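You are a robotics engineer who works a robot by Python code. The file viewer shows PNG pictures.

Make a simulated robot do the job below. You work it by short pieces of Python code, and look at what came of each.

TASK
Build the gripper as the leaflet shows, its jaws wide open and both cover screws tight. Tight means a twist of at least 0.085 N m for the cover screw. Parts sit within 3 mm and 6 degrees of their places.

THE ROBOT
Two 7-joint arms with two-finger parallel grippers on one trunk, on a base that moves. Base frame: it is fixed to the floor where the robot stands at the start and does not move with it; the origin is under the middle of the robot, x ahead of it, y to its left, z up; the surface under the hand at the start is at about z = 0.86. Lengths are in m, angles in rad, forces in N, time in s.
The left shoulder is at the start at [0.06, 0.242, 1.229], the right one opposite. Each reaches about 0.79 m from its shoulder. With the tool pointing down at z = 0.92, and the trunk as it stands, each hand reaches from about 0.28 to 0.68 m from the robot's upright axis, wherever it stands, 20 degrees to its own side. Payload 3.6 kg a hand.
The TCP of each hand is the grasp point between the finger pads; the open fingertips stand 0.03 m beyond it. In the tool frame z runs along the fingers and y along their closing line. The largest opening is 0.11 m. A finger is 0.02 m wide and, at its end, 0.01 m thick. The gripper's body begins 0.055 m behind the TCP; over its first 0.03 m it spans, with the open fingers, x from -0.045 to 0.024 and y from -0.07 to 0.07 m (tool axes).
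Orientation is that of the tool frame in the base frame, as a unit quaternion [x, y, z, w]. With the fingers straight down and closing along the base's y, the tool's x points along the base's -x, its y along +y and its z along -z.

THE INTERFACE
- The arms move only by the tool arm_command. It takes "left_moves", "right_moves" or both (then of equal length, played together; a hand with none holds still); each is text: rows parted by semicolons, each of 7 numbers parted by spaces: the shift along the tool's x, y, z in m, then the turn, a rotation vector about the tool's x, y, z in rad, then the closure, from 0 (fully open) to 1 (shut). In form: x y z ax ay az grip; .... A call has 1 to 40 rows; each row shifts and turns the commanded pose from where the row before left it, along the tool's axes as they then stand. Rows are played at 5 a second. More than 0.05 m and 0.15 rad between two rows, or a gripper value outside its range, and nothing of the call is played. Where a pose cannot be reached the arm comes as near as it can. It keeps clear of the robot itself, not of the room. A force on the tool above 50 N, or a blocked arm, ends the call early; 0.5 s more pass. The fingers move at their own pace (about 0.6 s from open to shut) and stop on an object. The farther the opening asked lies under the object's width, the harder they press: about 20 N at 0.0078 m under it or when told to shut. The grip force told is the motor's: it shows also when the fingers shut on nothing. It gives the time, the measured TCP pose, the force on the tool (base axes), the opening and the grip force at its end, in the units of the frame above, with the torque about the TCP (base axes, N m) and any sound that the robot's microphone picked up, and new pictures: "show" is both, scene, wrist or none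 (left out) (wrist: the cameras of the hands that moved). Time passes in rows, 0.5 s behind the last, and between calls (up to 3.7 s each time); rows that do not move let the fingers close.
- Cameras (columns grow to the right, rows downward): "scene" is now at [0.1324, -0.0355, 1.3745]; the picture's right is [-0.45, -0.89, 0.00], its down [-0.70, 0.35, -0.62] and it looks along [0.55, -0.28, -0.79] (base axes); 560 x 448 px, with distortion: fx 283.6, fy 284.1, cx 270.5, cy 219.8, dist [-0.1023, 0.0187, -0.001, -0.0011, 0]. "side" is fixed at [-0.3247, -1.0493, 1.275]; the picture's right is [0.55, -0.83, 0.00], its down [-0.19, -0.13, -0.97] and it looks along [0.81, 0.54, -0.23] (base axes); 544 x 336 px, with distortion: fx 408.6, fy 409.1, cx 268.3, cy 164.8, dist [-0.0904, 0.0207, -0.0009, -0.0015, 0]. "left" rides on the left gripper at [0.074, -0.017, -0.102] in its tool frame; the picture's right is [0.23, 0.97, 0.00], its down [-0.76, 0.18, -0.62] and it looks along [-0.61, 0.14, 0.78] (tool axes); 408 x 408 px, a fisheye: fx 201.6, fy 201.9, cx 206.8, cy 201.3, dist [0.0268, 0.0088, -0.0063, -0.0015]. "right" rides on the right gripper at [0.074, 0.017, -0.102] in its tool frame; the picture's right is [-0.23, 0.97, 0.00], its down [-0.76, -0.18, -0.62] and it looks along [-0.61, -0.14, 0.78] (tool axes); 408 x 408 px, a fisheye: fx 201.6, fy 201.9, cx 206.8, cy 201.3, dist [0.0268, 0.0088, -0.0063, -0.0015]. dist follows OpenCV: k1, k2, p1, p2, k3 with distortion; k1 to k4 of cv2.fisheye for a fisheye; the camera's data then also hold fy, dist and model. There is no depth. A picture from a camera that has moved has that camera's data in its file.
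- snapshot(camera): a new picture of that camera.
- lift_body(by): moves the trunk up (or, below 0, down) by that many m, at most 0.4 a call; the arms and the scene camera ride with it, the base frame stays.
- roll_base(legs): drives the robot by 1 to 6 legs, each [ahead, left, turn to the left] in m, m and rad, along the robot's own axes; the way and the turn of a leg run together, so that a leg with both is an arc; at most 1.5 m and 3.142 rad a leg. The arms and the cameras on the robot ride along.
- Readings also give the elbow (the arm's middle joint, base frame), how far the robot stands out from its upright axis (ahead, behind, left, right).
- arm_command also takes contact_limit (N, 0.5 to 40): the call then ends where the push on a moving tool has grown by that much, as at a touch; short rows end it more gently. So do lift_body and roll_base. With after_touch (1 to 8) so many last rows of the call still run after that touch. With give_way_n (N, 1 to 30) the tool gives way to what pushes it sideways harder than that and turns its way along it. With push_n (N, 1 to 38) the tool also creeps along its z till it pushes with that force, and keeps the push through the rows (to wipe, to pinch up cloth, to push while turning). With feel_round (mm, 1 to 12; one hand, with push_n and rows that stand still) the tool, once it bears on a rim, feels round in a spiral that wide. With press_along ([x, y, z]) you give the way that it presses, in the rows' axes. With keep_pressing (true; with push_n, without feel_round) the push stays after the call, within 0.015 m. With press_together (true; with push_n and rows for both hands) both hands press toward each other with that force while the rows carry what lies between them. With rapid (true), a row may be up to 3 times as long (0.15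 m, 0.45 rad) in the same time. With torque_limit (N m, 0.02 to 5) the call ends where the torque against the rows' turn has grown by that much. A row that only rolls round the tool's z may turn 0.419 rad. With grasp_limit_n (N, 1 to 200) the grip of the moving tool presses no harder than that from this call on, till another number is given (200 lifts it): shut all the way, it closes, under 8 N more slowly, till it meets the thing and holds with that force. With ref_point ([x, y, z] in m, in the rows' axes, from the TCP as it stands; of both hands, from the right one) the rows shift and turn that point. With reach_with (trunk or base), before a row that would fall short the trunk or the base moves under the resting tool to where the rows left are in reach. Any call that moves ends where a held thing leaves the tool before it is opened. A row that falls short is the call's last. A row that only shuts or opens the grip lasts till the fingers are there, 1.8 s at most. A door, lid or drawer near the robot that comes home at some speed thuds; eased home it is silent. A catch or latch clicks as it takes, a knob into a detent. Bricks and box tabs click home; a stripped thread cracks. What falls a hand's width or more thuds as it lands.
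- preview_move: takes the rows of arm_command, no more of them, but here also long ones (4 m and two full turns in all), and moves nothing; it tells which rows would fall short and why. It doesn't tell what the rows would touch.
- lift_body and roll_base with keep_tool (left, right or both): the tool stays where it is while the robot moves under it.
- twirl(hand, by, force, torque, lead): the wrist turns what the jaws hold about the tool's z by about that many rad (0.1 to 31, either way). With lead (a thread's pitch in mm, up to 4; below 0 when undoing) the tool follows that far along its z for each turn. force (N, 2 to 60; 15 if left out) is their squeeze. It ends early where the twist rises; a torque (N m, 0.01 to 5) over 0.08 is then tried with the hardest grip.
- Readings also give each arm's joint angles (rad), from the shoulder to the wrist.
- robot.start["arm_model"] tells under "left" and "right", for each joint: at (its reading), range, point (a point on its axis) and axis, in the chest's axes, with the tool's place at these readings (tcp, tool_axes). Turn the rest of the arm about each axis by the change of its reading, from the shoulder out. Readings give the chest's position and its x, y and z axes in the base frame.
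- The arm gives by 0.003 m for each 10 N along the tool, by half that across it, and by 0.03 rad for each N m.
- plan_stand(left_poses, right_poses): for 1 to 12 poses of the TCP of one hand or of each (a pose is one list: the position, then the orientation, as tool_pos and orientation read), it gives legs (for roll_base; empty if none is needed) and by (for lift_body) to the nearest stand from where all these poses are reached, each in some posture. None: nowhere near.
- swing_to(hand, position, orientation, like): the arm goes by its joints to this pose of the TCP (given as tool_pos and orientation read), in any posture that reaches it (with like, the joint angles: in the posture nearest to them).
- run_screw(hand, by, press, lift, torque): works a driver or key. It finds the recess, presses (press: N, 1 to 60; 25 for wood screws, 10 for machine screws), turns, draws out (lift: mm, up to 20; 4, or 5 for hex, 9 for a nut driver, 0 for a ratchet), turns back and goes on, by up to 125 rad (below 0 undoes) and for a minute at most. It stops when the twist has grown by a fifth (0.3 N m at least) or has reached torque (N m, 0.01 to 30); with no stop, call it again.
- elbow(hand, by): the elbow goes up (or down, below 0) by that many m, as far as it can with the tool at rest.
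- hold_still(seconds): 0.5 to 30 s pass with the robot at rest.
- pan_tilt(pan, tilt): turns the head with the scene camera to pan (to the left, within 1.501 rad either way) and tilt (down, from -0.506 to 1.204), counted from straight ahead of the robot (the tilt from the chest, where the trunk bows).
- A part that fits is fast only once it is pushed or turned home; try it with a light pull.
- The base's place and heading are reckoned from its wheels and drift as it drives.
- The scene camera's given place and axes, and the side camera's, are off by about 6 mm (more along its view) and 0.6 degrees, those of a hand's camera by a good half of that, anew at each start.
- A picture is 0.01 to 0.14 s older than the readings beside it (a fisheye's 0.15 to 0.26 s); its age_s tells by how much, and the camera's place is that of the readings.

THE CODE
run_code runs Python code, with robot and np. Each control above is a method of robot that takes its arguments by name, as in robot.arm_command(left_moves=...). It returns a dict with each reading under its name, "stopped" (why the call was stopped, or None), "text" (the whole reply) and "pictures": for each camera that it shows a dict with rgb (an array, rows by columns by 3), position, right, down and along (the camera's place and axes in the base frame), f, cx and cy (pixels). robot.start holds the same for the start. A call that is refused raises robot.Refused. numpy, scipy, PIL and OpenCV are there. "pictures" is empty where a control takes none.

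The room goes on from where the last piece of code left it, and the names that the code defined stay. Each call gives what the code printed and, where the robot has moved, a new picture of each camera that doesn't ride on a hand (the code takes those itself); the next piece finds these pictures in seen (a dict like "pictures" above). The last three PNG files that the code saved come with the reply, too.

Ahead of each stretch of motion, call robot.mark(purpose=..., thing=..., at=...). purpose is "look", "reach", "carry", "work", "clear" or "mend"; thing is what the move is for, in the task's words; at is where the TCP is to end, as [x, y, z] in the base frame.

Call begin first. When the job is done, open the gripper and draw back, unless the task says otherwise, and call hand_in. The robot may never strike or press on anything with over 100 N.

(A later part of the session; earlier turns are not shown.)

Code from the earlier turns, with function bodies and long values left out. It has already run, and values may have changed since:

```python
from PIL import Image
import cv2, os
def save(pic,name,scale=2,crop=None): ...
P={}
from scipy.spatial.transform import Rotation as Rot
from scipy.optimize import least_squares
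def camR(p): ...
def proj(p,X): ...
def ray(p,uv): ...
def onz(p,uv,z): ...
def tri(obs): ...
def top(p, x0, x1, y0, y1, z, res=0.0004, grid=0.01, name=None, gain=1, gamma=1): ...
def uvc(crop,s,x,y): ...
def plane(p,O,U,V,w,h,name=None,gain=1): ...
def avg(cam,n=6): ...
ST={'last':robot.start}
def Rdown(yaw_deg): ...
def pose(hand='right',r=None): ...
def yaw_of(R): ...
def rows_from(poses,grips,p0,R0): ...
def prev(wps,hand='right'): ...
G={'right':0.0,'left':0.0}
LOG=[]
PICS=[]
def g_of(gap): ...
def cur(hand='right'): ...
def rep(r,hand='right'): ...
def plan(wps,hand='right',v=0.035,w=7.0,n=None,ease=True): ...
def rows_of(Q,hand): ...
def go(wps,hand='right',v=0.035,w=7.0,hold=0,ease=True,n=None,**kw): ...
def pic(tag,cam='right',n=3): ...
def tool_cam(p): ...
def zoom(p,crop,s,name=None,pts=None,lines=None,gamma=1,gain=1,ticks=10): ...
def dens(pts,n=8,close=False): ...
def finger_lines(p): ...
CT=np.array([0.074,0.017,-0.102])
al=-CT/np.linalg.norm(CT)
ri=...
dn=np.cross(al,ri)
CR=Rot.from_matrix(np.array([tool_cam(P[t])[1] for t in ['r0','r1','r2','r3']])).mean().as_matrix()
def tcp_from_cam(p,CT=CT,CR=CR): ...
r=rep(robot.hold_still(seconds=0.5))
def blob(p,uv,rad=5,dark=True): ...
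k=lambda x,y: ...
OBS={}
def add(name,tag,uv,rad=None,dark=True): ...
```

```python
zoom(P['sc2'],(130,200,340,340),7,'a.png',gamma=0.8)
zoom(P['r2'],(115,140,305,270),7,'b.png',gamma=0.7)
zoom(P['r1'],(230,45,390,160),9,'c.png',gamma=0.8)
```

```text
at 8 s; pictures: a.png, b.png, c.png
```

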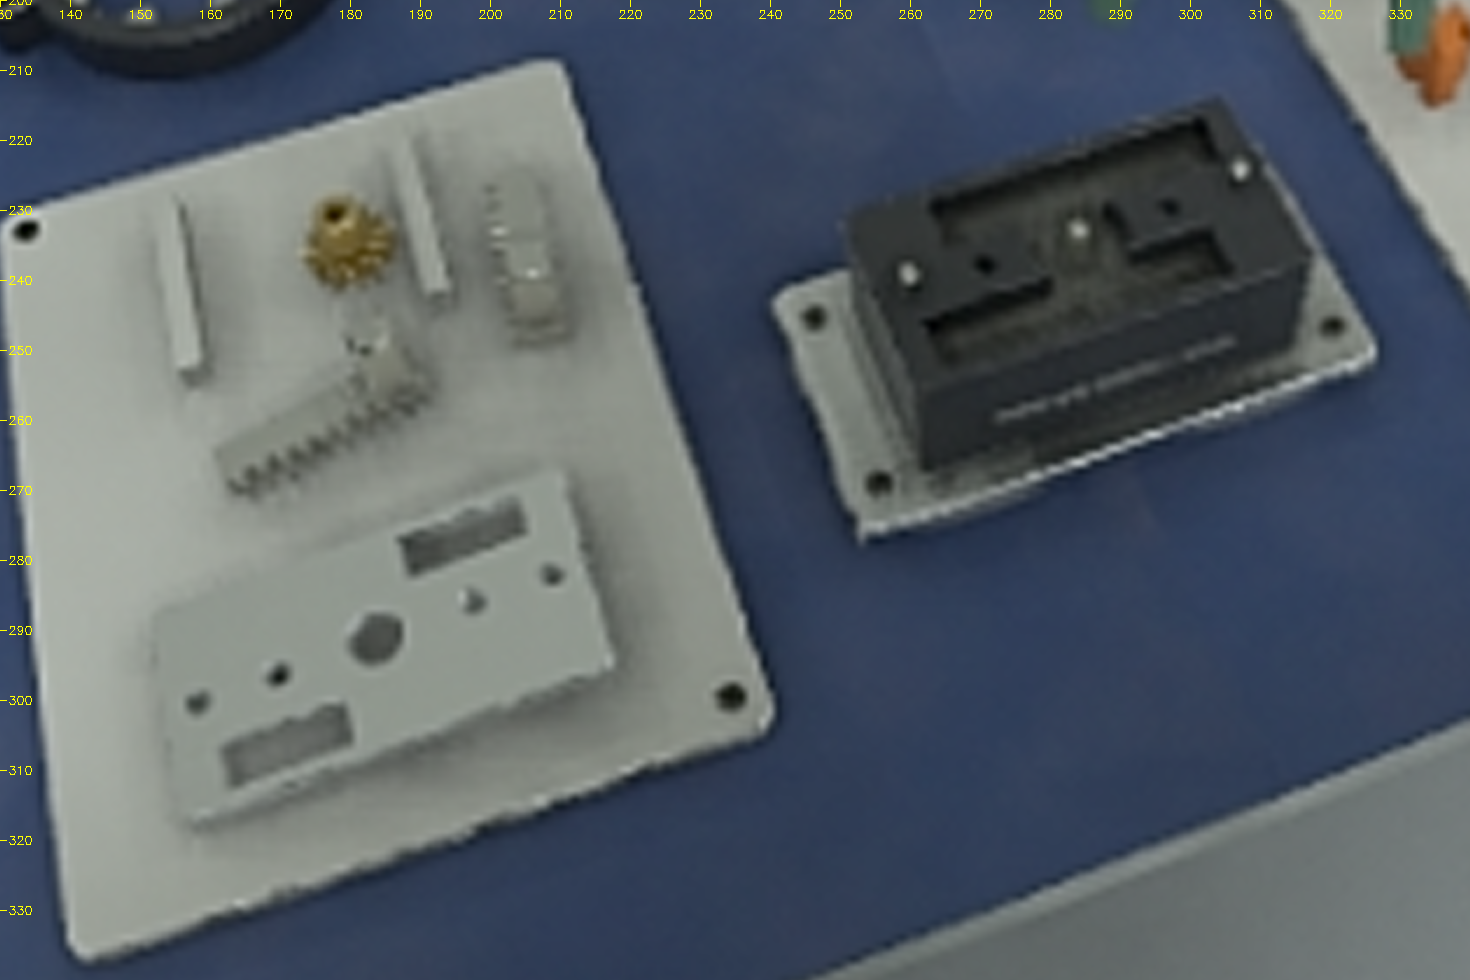

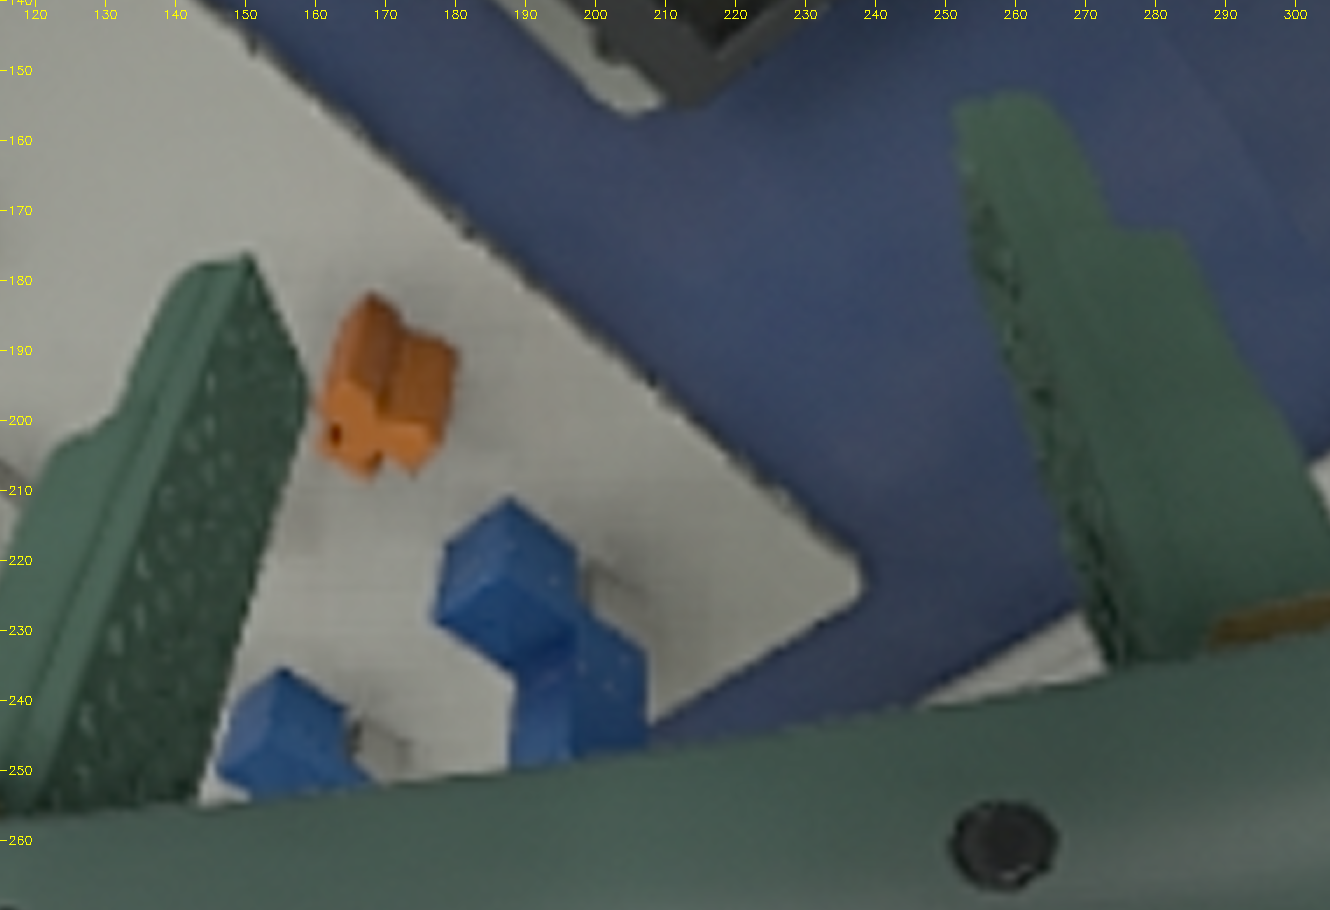

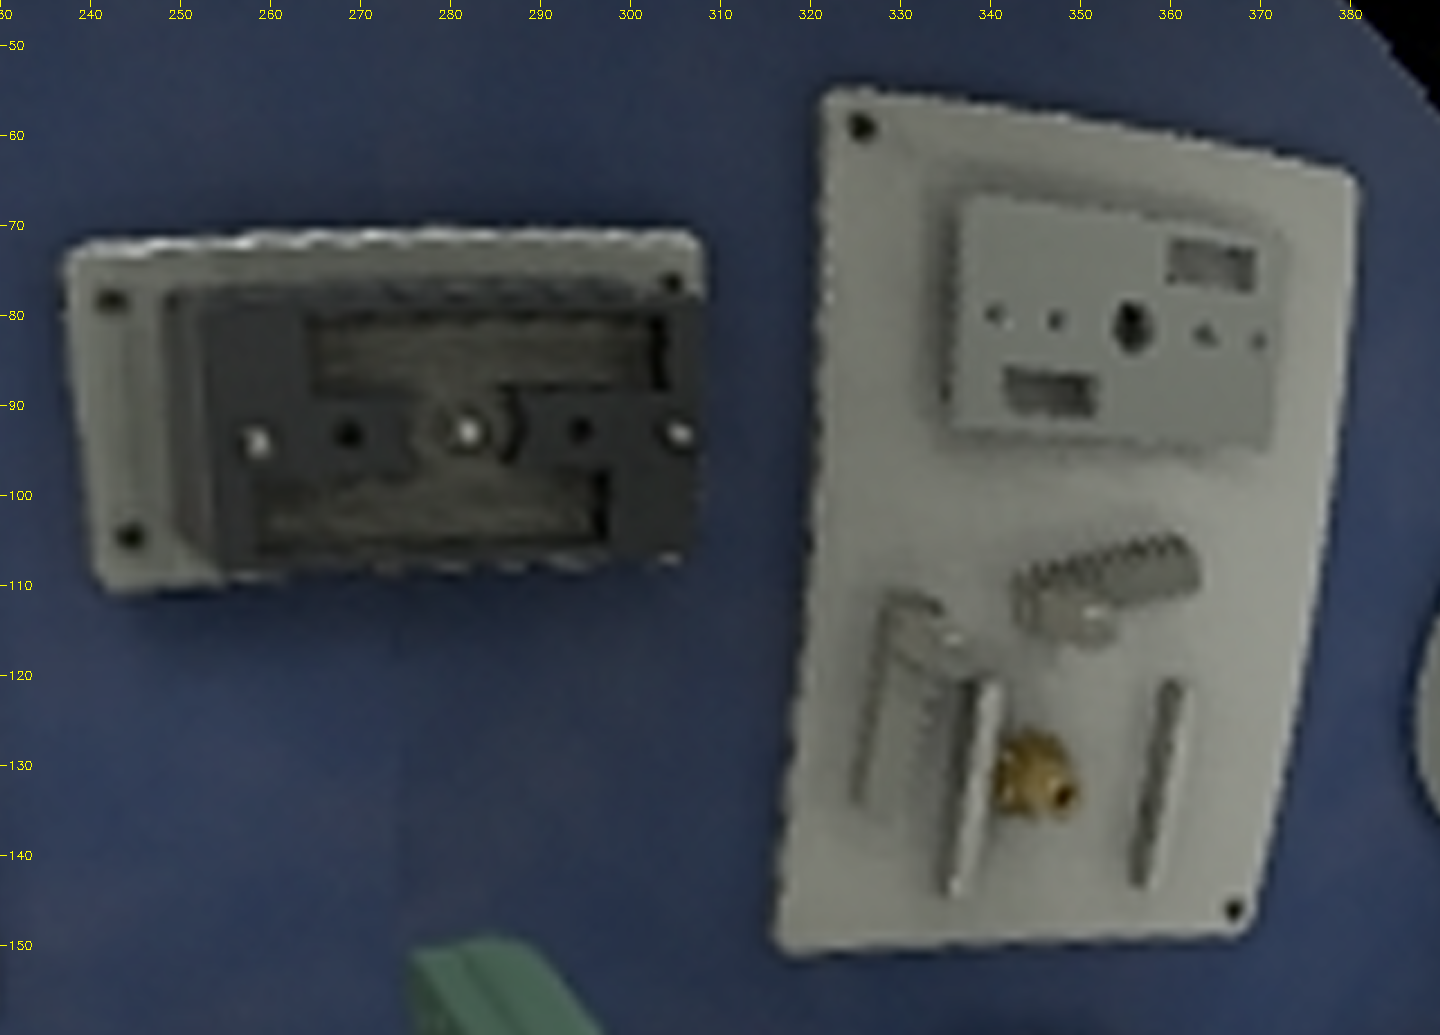

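```python
z7=lambda x,y:(130+x/7,200+y/7); z9=lambda x,y:(230+x/9,45+y/9)
add('tL2','r1',z9(1234,909)); add('pl3','r1',z9(672,282)); add('pin_b','r1',z9(1063,794))
add('cv1','r1',z9(994,314));add('cv2','r1',z9(1057,321));add('cv3','r1',z9(1204,334));add('cv4','r1',z9(1258,342))
add('dR','r1',z9(258,441));add('dL','r1',z9(679,433));add('pin','r1',z9(468,430))
for a in [('tL2',(26,230),2.8),('tL1',(731,696),3.2),('pl4',(813,318),2.8),('pl3',(880,483),2.8),('pl1',(1333,326),2.8),('sL',(985,264),2.5),('sR',(1170,207),2.2),('cv0',(376,638),5.5)]:
    print(a[0],np.round(z7(*a[1]),1),np.round(add(a[0],'sc2',z7(*a[1]),a[2]),2))
add('pin_b','sc2',z7(334,214));add('cv1','sc2',z7(552,574));add('cv2','sc2',z7(472,600));add('cv3','sc2',z7(279,675));add('cv4','sc2',z7(197,703))
add('dL','sc2',z7(909,273));add('dR','sc2',z7(1240,169));add('pin','sc2',z7(1079,230))
add('dR','r2',k(590,387));add('dL','r2',k(869,163));add('pin','r2',k(723,269))
add('pin_b','r3',(260.0,147.7));add('cv1','r3',k(386,511));add('cv2','r3',k(377,454));add('cv3','r3',k(358,295));add('cv4','r3',k(352,228))
print(add('tR1','sc2',(355.5,256),3.2))
# rail corners
add('ra1','r3',(225,162.7)); add('ra1','r2',(384.6,59.8)); add('ra1','r1',z9(992,682)); add('ra1','sc2',(192.3,241.5))
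add('postB','r3',(211.0,195.5)); add('postB','r2',(377.7,61.3)); add('postB','sc2',(205.5,236.3))
add('postA','r3',(203.1,152.2)); add('postA','sc2',(182.5,247.5))
FOBS=[('r3',-1,1,(165.2,173.2)),('r3',-1,-1,(173.3,193)),('r3',1,1,(235.3,156.5)),('r1',-1,1,(130.2,181.5)),('r1',-1,-1,(139.8,200)),('r1',1,1,(275.7,150.5)),('r1',1,-1,(276.5,174)),
      ('r2',-1,1,(150.5,176)),('r2',-1,-1,(159,194.5)),('r2',1,1,(251.2,154.6))]
SIG={'dR':1,'dL':1,'pin':1,'ra1':0.7,'postA':0.7,'postB':0.7,'cv1':.5,'cv2':.5,'cv3':.5,'cv4':.5}
CAL={'dt':np.zeros(3),'dr':np.zeros(3),'wc':0.5}
CT=np.array([0.0737,0.0172,-0.1008])
def prior_pose(p):
    a,R=tcp_from_cam(p,CT,CR); w=CAL['wc']
    return w*a+(1-w)*p['tp'], p['tR']*Rot.from_rotvec(w*(p['tR'].inv()*R).as_rotvec())
def mkcam(p,tp,tR,dt=None,dr=None):
    dt=CAL['dt'] if dt is None else dt; dr=CAL['dr'] if dr is None else dr
    q=dict(p); R=tR.as_matrix(); q['position']=tp+R@(CT+dt)
    M=CR@Rot.from_rotvec(dr).as_matrix().T@R.T
    q['right'],q['down'],q['along']=M; q['tp']=tp;q['tR']=tR; return q
def fixcam(p,d):
    q=dict(p); q['position']=p['position']+d[:3]; M=camR(p)@Rot.from_rotvec(d[3:]).as_matrix().T; q['right'],q['down'],q['along']=M; return q
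C={}; LM={}
def BA(verbose=True,sp=0.0005,sr=0.0015):
    names=[n for n in OBS if len(OBS[n])>=2]
    tags=sorted({t for n in names for t in OBS[n]}|{f[0] for f in FOBS})
    PP={t:prior_pose(P[t]) for t in tags if 'tp' in P[t]}
    X0=np.array([LM[n] if n in LM else tri([(P[t],uv) for t,uv in OBS[n].items()])[0] for n in names])
    nt=len(tags)
    byt={t:([i for i,n in enumerate(names) if t in OBS[n]]) for t in tags}
    def unpack(x):
        dt,dr,fw=x[:3],x[3:6],x[6:9]; D=x[9:9+6*nt].reshape(nt,6); X=x[9+6*nt:].reshape(-1,3); cams={}
        for t,d in zip(tags,D):
            cams[t]=mkcam(P[t],PP[t][0]+d[:3],Rot.from_rotvec(d[3:])*PP[t][1],dt,dr) if t in PP else fixcam(P[t],d)
        return dt,dr,fw,D,X,cams
    def res(x,detail=False):
        dt,dr,fw,D,X,cams=unpack(x); out=[dt/0.004,dr/0.006,fw/np.array([0.002,0.0005,0.0007])]; det=[]
        for t,d in zip(tags,D):
            out.append(d/(np.array([sp]*3+[sr]*3) if t in PP else np.array([0.006]*3+[0.01]*3)))
            if byt[t]:
                e=proj(cams[t],X[byt[t]])-np.array([OBS[names[i]][t] for i in byt[t]])
                out.append((e/np.array([SIG.get(names[i],0.3) for i in byt[t]])[:,None]).ravel())
                det+=[(t,names[i],np.round(ee,2)) for i,ee in zip(byt[t],e)]
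        for t,s,sx,uv in FOBS:
            c=cams[t]; e=proj(c,c['tp']+c['tR'].apply([sx*(0.009+fw[0]),s*(P[t]['gap']/2+fw[1]),0.03+fw[2]]))-uv; out.append(e/0.6); det.append((t,'fing',np.round(e,2)))
        return det if detail else np.concatenate(out)
    x0=np.r_[CAL['dt'],CAL['dr'],np.zeros(3+6*nt),X0.ravel()]
    s=least_squares(res,x0,x_scale=0.001,loss='soft_l1',f_scale=2)
    dt,dr,fw,D,X,cams=unpack(s.x); CAL.update(dt=dt,dr=dr,fw=fw); C.update(cams); LM.update(dict(zip(names,X)))
    sd=np.sqrt(np.diag(np.linalg.inv(s.jac.T@s.jac)))
    print('cost',round(s.cost,1),'dt',np.round(dt*1000,2),'+-',np.round(sd[:3]*1000,2),'dr',np.round(np.degrees(dr),2),'fw',np.round(fw*1000,2))
    if verbose:
        for t,d in zip(tags,D):
            extra=''
            if t in PP: extra='  true-read %s true-cam %s'%(np.round((cams[t]['tp']-P[t]['tp'])*1000,2),np.round((cams[t]['tp']-tcp_from_cam(P[t],CT,CR)[0])*1000,2))
            print(t,np.round(d[:3]*1000,2),np.round(np.degrees(d[3:]),2),extra)
        for i,n in enumerate(names): print(n,np.round(X[i]*1000,1),np.round(sd[9+6*nt+3*i:][:3]*1000,1))
        print([d for d in res(s.x,True) if np.abs(d[2]).max()>0.7])
    return s
for wc in (0,1,0.5):
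    CAL['wc']=wc; BA(wc==0.5)
```

```text
tL2 [133.7 232.9] [133.7  232.93]
tL1 [234.4 299.4] [234.44 299.57]
pl4 [246.1 245.4] [246.37 245.38]
pl3 [255.7 269. ] [255.56 269.02]
pl1 [320.4 246.6] [320.24 246.65]
sL [270.7 237.7] [270.71 237.75]
sR [297.1 229.6] [297.07 229.56]
cv0 [183.7 291.1] [183.84 291.3 ]
[354.63770181 256.06220323]
cost 27.9 dt [0.37 4.6  3.37] +- [0.89 0.47 1.36] dr [0.18 0.25 0.26] fw [ 0.51  1.15 -0.15]
cost 28.8 dt [0.18 4.45 3.41] +- [0.9  0.46 1.35] dr [0.15 0.32 0.21] fw [ 0.5   1.1  -0.14]
cost 28.0 dt [0.28 4.53 3.39] +- [0.89 0.46 1.36] dr [0.17 0.28 0.24] fw [ 0.51  1.13 -0.14]
r1 [-0.23 -0.09  0.03] [-0.    0.03 -0.04]   true-read [ 0.16 -0.01 -0.04] true-cam [-0.62 -0.17  0.1 ]
r2 [ 0.46  0.13 -0.01] [-0.01 -0.01  0.01]   true-read [0.27 0.59 0.62] true-cam [ 0.65 -0.33 -0.64]
r3 [-0.17 -0.04  0.01] [-0.    0.02  0.01]   true-read [-0.11  0.11 -0.09] true-cam [-0.23 -0.18  0.1 ]
sc2 [-3.47 -0.34 -3.57] [ 0.28 -0.02  0.4 ] 
tL1 [421.5 -64.8 865.1] [0.7 1.  1.4]
tL2 [665.4  82.  864.9] [1.3 1.  2.4]
tR1 [ 397.  -323.4  866.3] [0.9 0.9 1.8]
pl1 [ 447.4 -269.7  870.2] [0.9 0.9 2.1]
sR [ 480.6 -228.9  915.6] [0.7 0.7 1.9]
sL [ 486.1 -173.4  915.2] [0.7 0.8 1.8]
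cv0 [475.2  15.9 873.3] [0.7 0.9 1.5]
pl4 [ 519.6 -132.4  870.2] [0.6 1.  1.6]
pl3 [ 459.7 -126.6  870.6] [0.9 0.9 2. ]
pin_b [608.2 -12.1 887.1] [0.7 0.8 1.7]
cv1 [470.8 -33.4 876.5] [0.8 1.  1.6]
cv2 [473.2 -11.2 875.6] [0.8 1.  1.7]
cv3 [477.7  43.6 871.4] [0.8 1.  1.7]
cv4 [479.7  65.5 870.8] [0.9 1.  1.8]
dR [ 478.5 -250.6  922. ] [1.2 1.3 3.7]
dL [ 488.4 -151.5  922.1] [1.2 1.3 3.5]
pin [ 483.2 -201.1  917.8] [1.2 1.  4. ]
ra1 [575.6 -32.5 876.6] [0.8 1.  1.7]
postB [559.8 -59.4 896.4] [0.7 1.  1.7]
postA [554.8 -10.3 896.9] [0.8 1.2 2.4]
[('r3', 'fing', array([-0.78, -0.47])), ('r3', 'fing', array([-0.2 ,  1.19])), ('r1', 'fing', array([ 0.8 , -0.94])), ('r2', 'fing', array([ 1.77, -0.38])), ('r2', 'fing', array([2.12, 0.89])), ('r2', 'fing', array([-2.2 ,  0.48]))]
at 8 s; pictures: none, as the robot has not moved
```

```python
old=P['r3']; p=pic('r3b')
def shift(a,b,c,h=14):
    A=a['rgb'].astype(np.float32).mean(2);B=b['rgb'].astype(np.float32).mean(2)
    x,y=int(round(c[0])),int(round(c[1])); W=np.eye(2,3,dtype=np.float32)
    _,W=cv2.findTransformECC(A[y-h:y+h,x-h:x+h].copy(),B[y-h:y+h,x-h:x+h].copy(),W,cv2.MOTION_TRANSLATION,(3,100,1e-6),None,1)
    return W[:,2]
for c in [(104,190),(315,51),(260,147),(122,125),(165,180),(245,165)]: print(c,np.round(shift(old,p,c),2))
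zoom(p,(75,50,175,200),7,'a.png',gamma=0.9)
ps=avg('side',6); zoom(ps,(100,170,220,225),12,'b.png',gamma=0.8)
```

```text
(104, 190) [-0.19 -0.1 ]
(315, 51) [ 0.52 -0.64]
(260, 147) [ 0.34 -0.21]
(122, 125) [-0.19 -0.19]
(165, 180) [-0.06 -0.03]
(245, 165) [ 0.11 -0.06]
at 8 s; pictures: a.png, b.png
```

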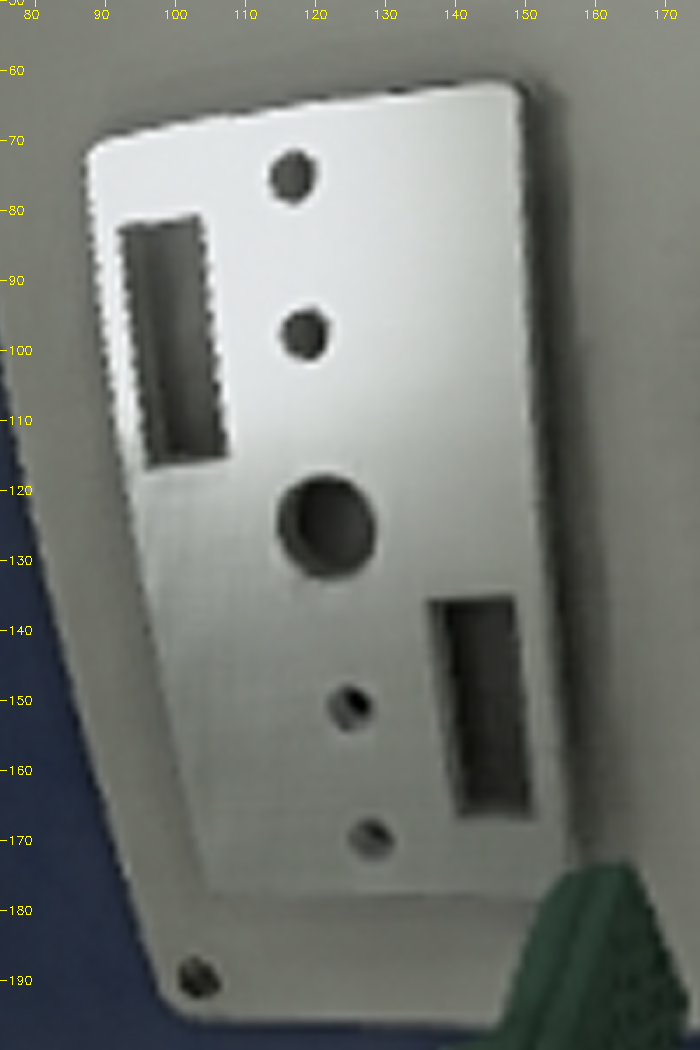

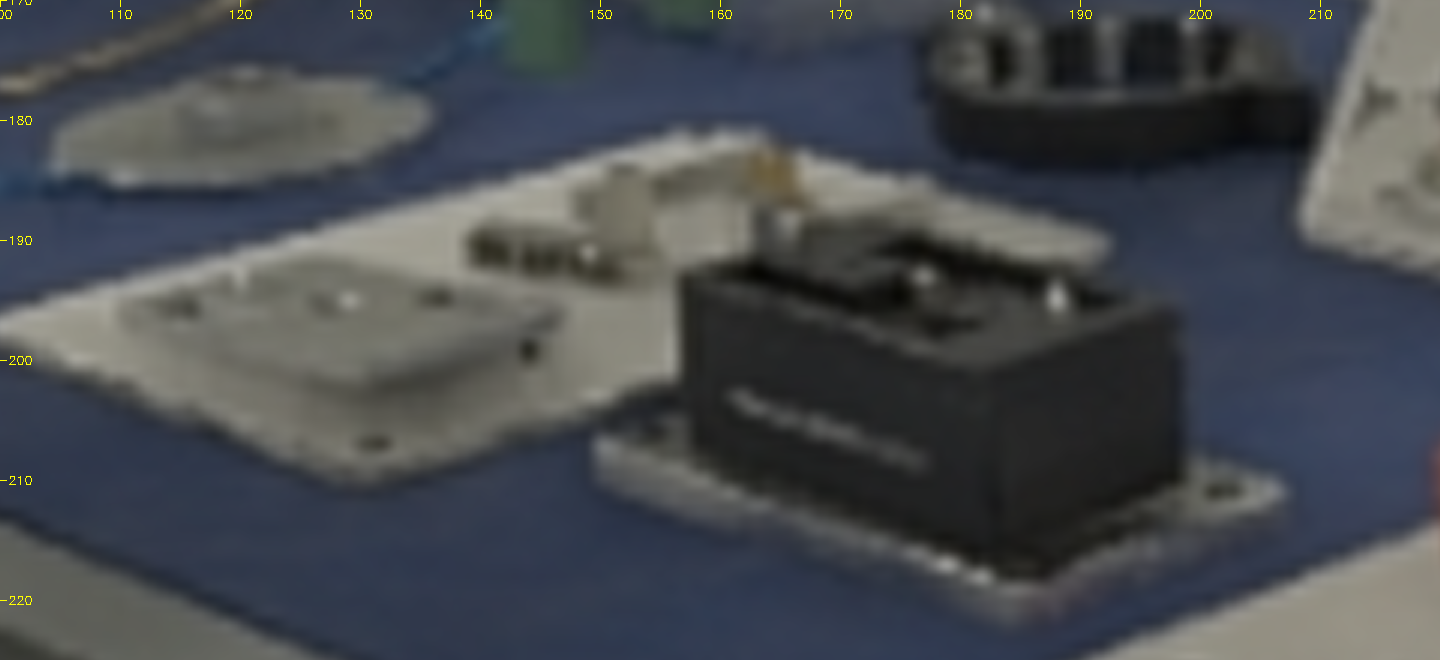

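```python
FOBS=[f for f in FOBS if f[0]!='r2']
BA(False)
c=C['r3']
im1=top(c,0.525,0.575,-0.035,0.055,0.874,res=0.00008,grid=0.005,gamma=0.8)
im2=top(c,0.54,0.57,-0.035,0.055,0.8965,res=0.00008,grid=0.005,gamma=0.8)
Image.fromarray(np.vstack([im1,im2])).save('a.png')
top(C['r2'],0.44,0.53,-0.27,-0.13,0.9154,res=0.0001,grid=0.005,name='b.png',gamma=0.55)
print({n:np.round(LM[n]*1000,1) for n in ['postA','postB','sL','sR','pin','tL1']})
```

```text
cost 12.2 dt [0.15 4.4  3.82] +- [0.84 0.44 1.28] dr [0.16 0.3  0.23] fw [ 0.6   0.62 -0.16]
{'postA': array([554.7, -10.4, 896.5]), 'postB': array([559.7, -59.5, 896. ]), 'sL': array([ 486.1, -173.5,  914.8]), 'sR': array([ 480.6, -229. ,  915.1]), 'pin': array([ 483.2, -201.3,  917.3]), 'tL1': array([421.4, -64.9, 864.7])}
at 8 s; pictures: a.png, b.png
```

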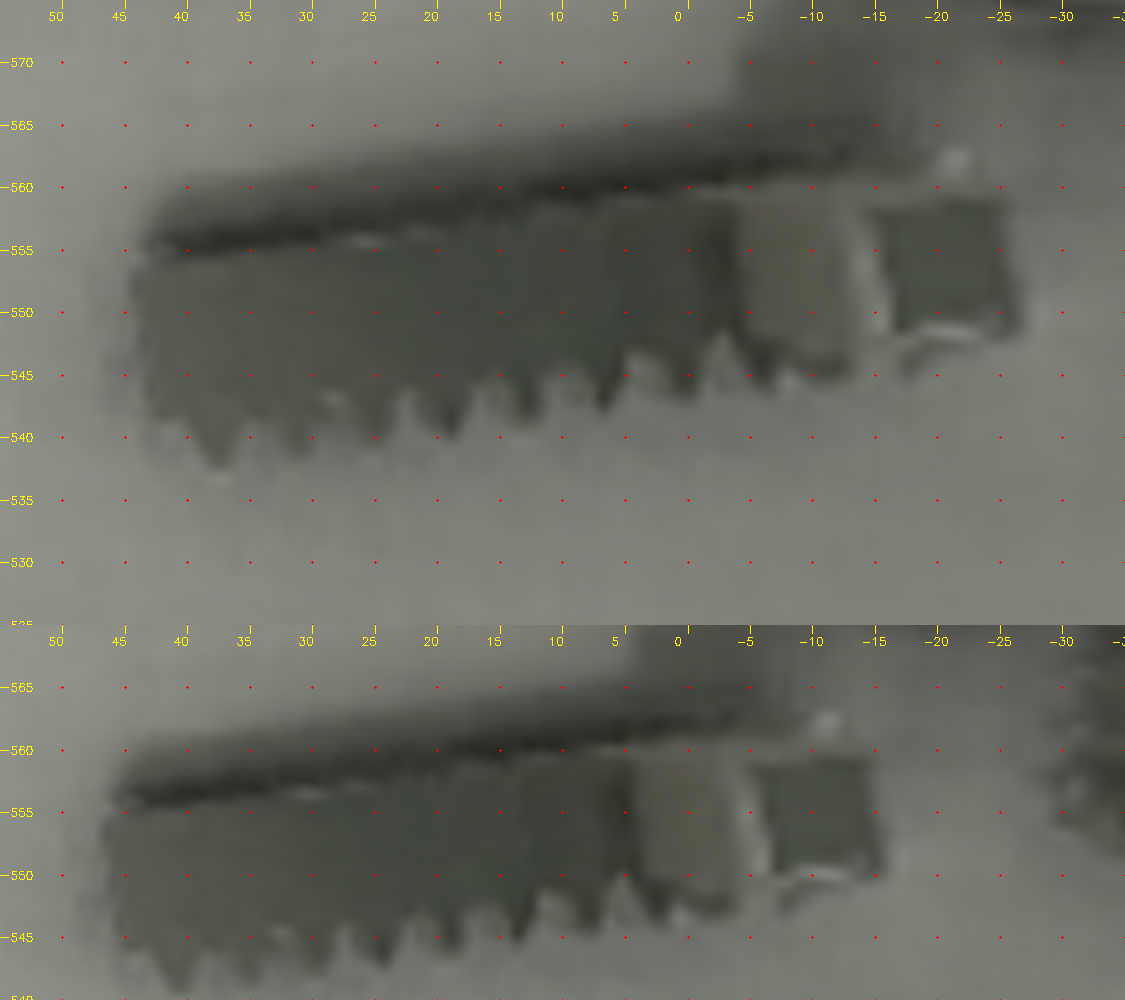

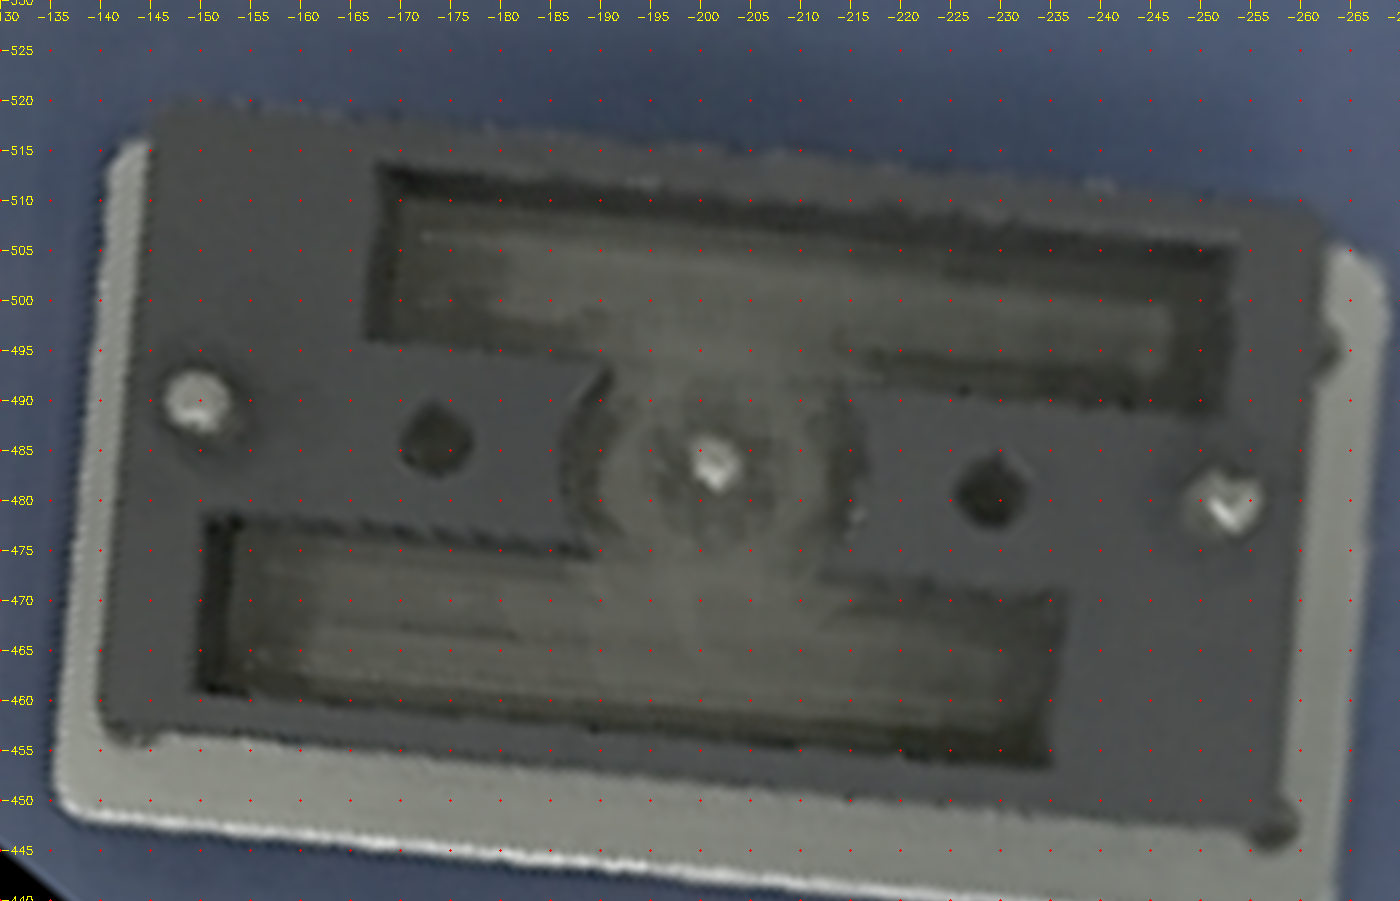

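```python
def corr(p):
    tp,tR=prior_pose(p); return mkcam(p,tp,tR)
def shot(tag,n=3):
    p=pic(tag,'right',n); C[tag]=corr(p); return C[tag]
def grip(gap,hand='right',rows=1,**kw):
    g=g_of(gap); r=robot.arm_command(**{hand+'_moves':'; '.join(['0 0 0 0 0 0 %.4f'%g]*rows)},**kw); G[hand]=g; return rep(r,hand)
robot.mark(purpose='reach',thing='rack',at=[0.5547,-0.0104,0.9145])
go([(0.5547,-0.0104,0.9145,-82.7,g_of(0.026))],v=0.02,hold=2)
c=shot('r4'); zoom(c,(150,70,280,230),7,'a.png',gamma=0.8,pts=[proj(c,LM['postA'])])
d=c['tR'].inv().apply(LM['postA']-c['tp']); print(np.round(d*1000,1))
```

```text
t=9.7 pos [554.5  -9.1 914.5] yaw -82.87 tilt [0. 0.] F [0.6, -0.7, 1.2] T [0.0, -0.04, -0.02] gap 26.2 gf 0.1 stopped None
   > right joints allow a turn about the tool's z of: [0.175, -6.283]
[-0.8  0.  18.7]
at 10 s; pictures: scene, side, a.png
```

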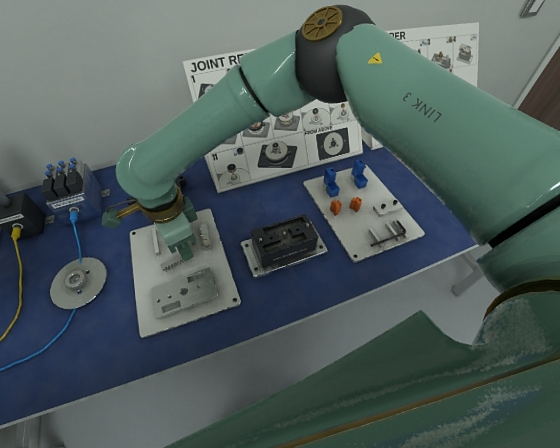

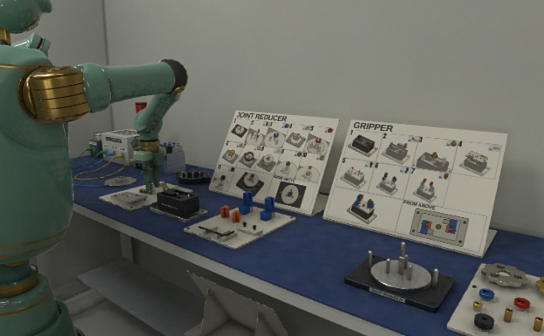

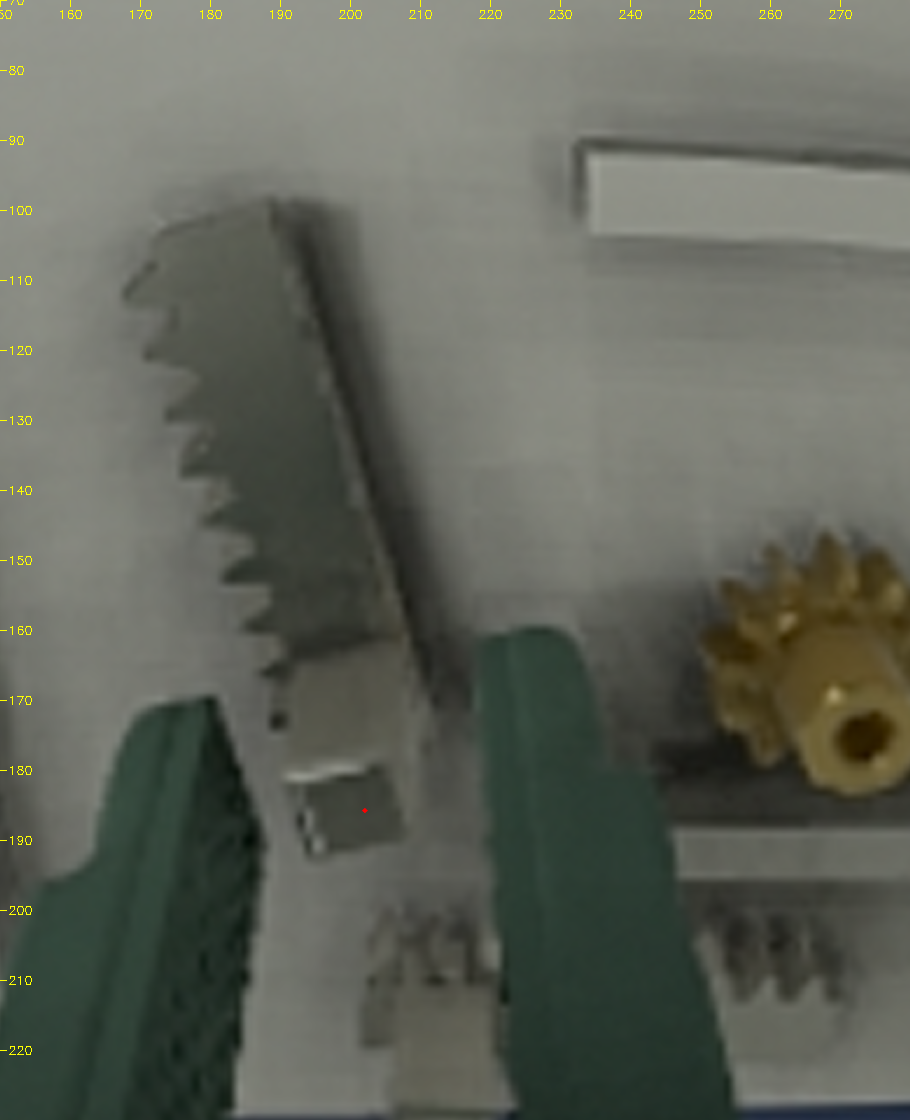

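```python
save(P['r4'],'c.png',3)
grip(0.0,rows=2)
c=shot('r5'); zoom(c,(150,70,280,230),7,'a.png',gamma=0.8)
```

```text
t=10.5 pos [555.8  -9.7 915.6] yaw -82.87 tilt [ 0.01 -0.16] F [-0.8, 0.3, -0.3] T [0.02, 0.0, 0.01] gap 11.3 gf 20.1 stopped None
   > right joints allow a turn about the tool's z of: [0.175, -6.283]
at 11 s; pictures: scene, side, c.png, a.png
```

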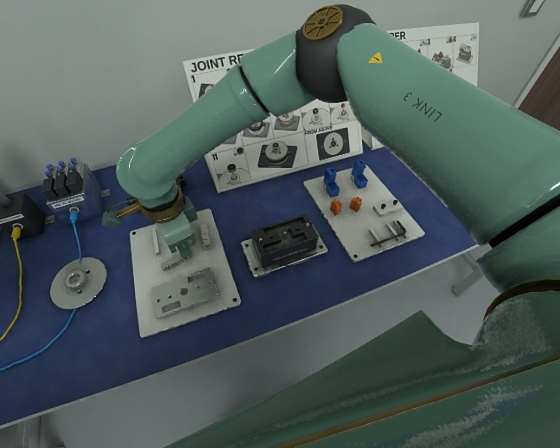

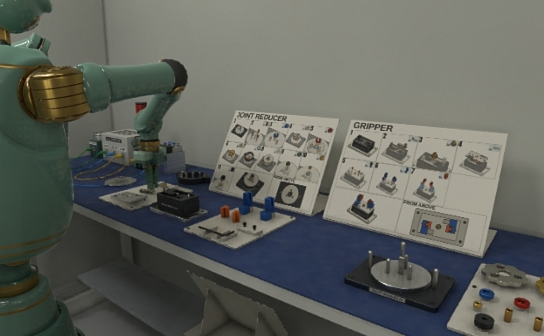

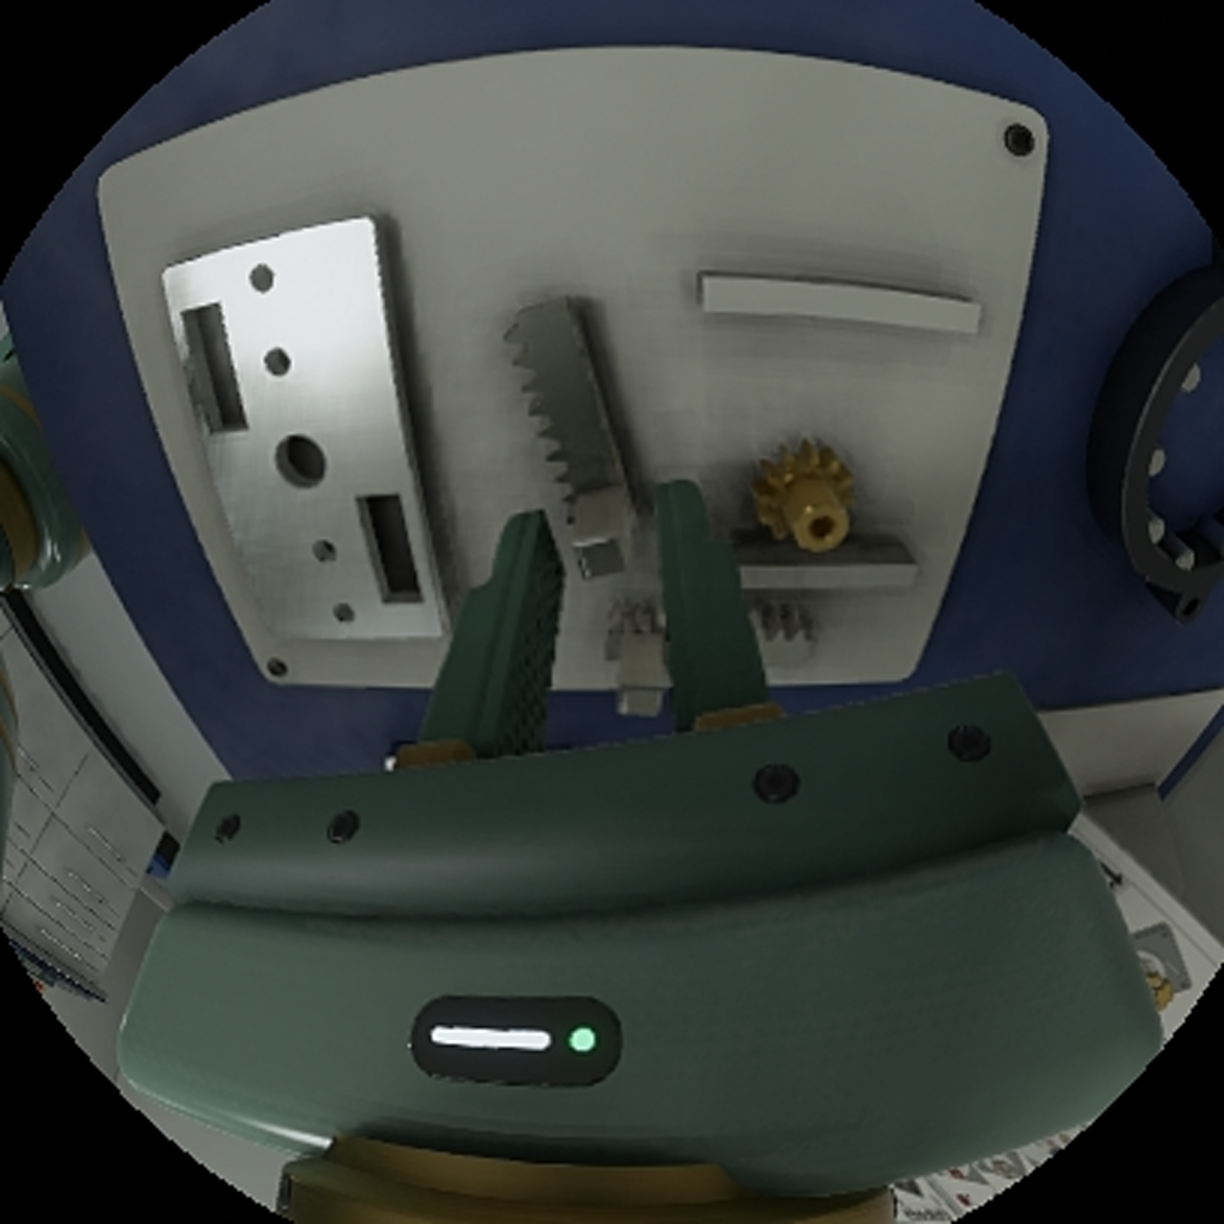

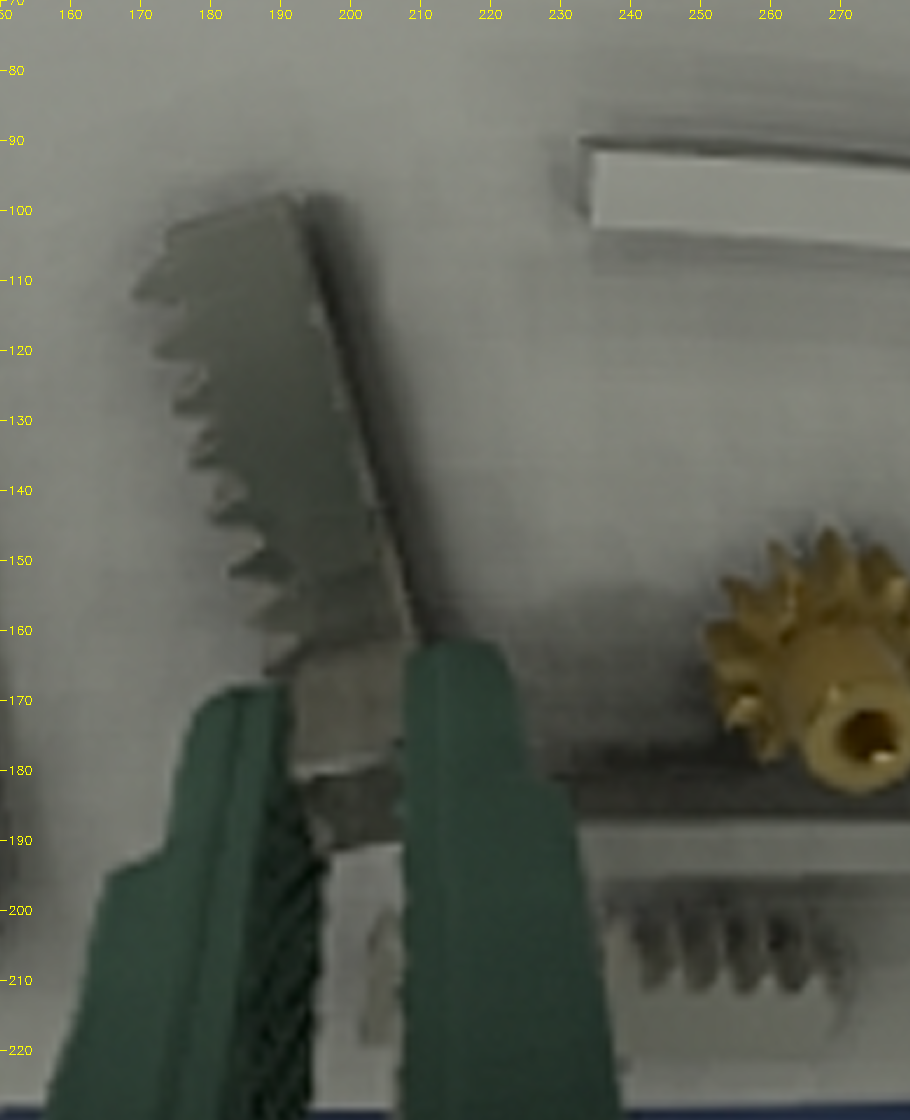

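```python
for t in ['r4','r5']:
    a,R=tcp_from_cam(P[t],CT,CR); print(t,'cam',np.round(a*1000,2),round(yaw_of(R),2),np.round(np.degrees(R.apply([0,0,1])[:2]),2),'read',np.round(P[t]['tp']*1000,2), P[t]['position'])
for c in [(92,222),(339,46),(272,175),(100,153),(235,97),(320,105)]: print(c,np.round(shift(P['r4'],P['r5'],c,12),2))
print(LOG[-2]['right_joint angles'],LOG[-1]['right_joint angles'],LOG[-2]['chest position'],LOG[-1]['chest position'],LOG[-2]['right_elbow'],LOG[-1]['right_elbow'])
AM=robot.start['arm_model']
def fk(r,hand='right'):
    m=AM[hand]; q=np.array(r[hand+'_joint angles'])-m['at']
    R=Rot.identity(); t=np.zeros(3)
    for i in range(7):
        a=np.array(m['axis'][i]);a/=np.linalg.norm(a); pt=np.array(m['point'][i]); Ri=Rot.from_rotvec(a*q[i])
        t=t+R.apply(pt-Ri.apply(pt)); R=R*Ri
    tcp=R.apply(m['tcp'])+t
    A=np.array(r['chest axes']).T
    return np.array(r['chest position'])+A@tcp
for r in LOG: print(np.round(fk(r)*1000,1),np.round((fk(r)-r['right_tool_pos'])*1000,1))
```

```text
r4 cam [554.68 -10.19 915.8 ] -82.9 [-0.04 -0.07] read [554.5  -9.1 914.5] [0.5627 0.0652 1.0165]
r5 cam [554.72 -10.74 916.14] -82.9 [-0.07 -0.1 ] read [555.8  -9.7 915.6] [0.5628 0.0647 1.0168]
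(92, 222) [ 0.2  -1.04]
(339, 46) [0.62 0.31]
(272, 175) [ 0.28 -0.35]
(100, 153) [ 0.6  -1.03]
(235, 97) [ 0.83 -0.3 ]
(320, 105) [ 0.4  -0.09]
[1.817, 0.049, -2.185, 1.414, 2.159, -1.176, 3.009] [1.817, 0.051, -2.185, 1.415, 2.159, -1.178, 3.011] [0.1178, 0.0009, 1.2302] [0.1179, 0.001, 1.2302] [0.4486, -0.2361, 1.2543] [0.4486, -0.2361, 1.2543]
[ 475.9 -355.6 1230.6] [-1.4  1.6  0.6]
[ 498.1 -262.8  991.6] [-0.1  2.3  0.7]
[552.8 -13.6 964.5] [-1.6 -0.7  0.6]
[552.8 -13.5 964.6] [-1.6 -0.5  0.7]
[555.1  -8.1 915.3] [0.6 1.  0.8]
[555.2  -9.  915.3] [-0.6  0.7 -0.3]
at 11 s; pictures: none, as the robot has not moved
```

```python
S_=[tool_cam(P[t]) for t in ['r0','r1','r2','r3','r4','r5']]
print(np.mean([s[0] for s in S_],0)*1000)
CT=np.array([0.0738,0.0171,-0.1015]); CR=Rot.from_matrix(np.array([s[1] for s in S_])).mean().as_matrix(); print(CR)
CAL['wc']=1.0
def pose(hand='right',r=None):
    if hand=='right' and r is None:
        return tcp_from_cam(robot.snapshot(camera='right')['pictures']['right'],CT,CR)
    r=r or ST['last']; return np.array(r[hand+'_tool_pos'],float),Rot.from_quat(r[hand+'_orientation'])
def pic(tag,cam='right',n=3):
    p=avg(cam,n); r=ST['last']
    if cam in('right','left'):
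        p['tp'],p['tR']=pose(cam,r); p['gap']=r[cam+'_finger_gap']
    p['tag']=tag; PICS.append(p); P[tag]=p; return p
HC=np.array([0.4833,-0.2012]); HA=-5.3; HZ=0.915
def H(u,v,z=0):  # u to the right along the housing, v away from the robot
    a=np.radians(HA); return np.array([*(HC+v*np.array([np.cos(a),np.sin(a)])+u*np.array([np.sin(a),-np.cos(a)])),HZ+z])
def Hinv(X):
    a=np.radians(HA); d=np.array(X[:2])-HC; return np.array([d@[np.sin(a),-np.cos(a)],d@[np.cos(a),np.sin(a)],X[2]-HZ])
tg=H(0.037,0.0203); print(tg)
# rack bottom is 51 mm under the TCP
print(prev([(0.553,-0.015,0.97,-82.7),(0.52,-0.13,0.99,-90),(tg[0],tg[1],0.975,-95.3),(tg[0],tg[1],0.955,-95.3)])['text'])
```

```text
[  73.37403644   17.03434226 -101.12678867]
[[-2.27538444e-01  9.73769084e-01  1.66355355e-04]
 [-7.61628843e-01 -1.77861656e-01 -6.23126582e-01]
 [-6.06751812e-01 -1.41911954e-01  7.82120985e-01]]
[ 0.5000955  -0.23991694  0.915     ]
every row is in reach
at 11 s; pictures: scene, side
```

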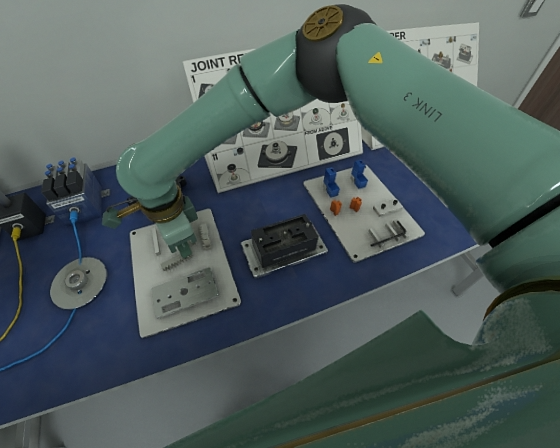

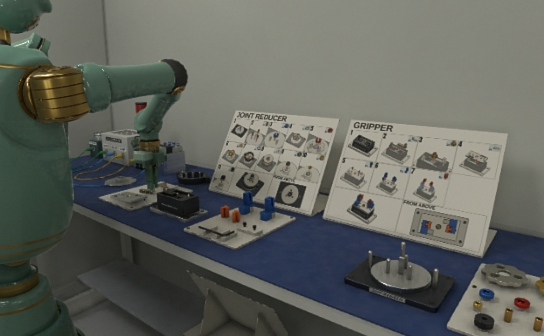

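```python
robot.mark(purpose='carry',thing='rack',at=[tg[0],tg[1],0.957])
go([(0.553,-0.014,0.965,-83),(0.535,-0.09,0.993,-87),(0.506,-0.215,0.992,-94),(tg[0],tg[1],0.976,-95.3)],v=0.03,hold=2)
c=shot('r6'); save(c,'a.png',3)
zoom(c,(120,40,280,230),6,'b.png',gamma=0.6)
```

```text
t=13.8 pos [ 502.1 -238.6  976.3] yaw -95.17 tilt [-0.05  0.08] F [-0.4, -1.1, 0.0] T [0.01, -0.02, 0.01] gap 11.3 gf 20.2 stopped None
   > right joints allow a turn about the tool's z of: [0.0, -6.283]
at 14 s; pictures: scene, side, a.png, b.png
```

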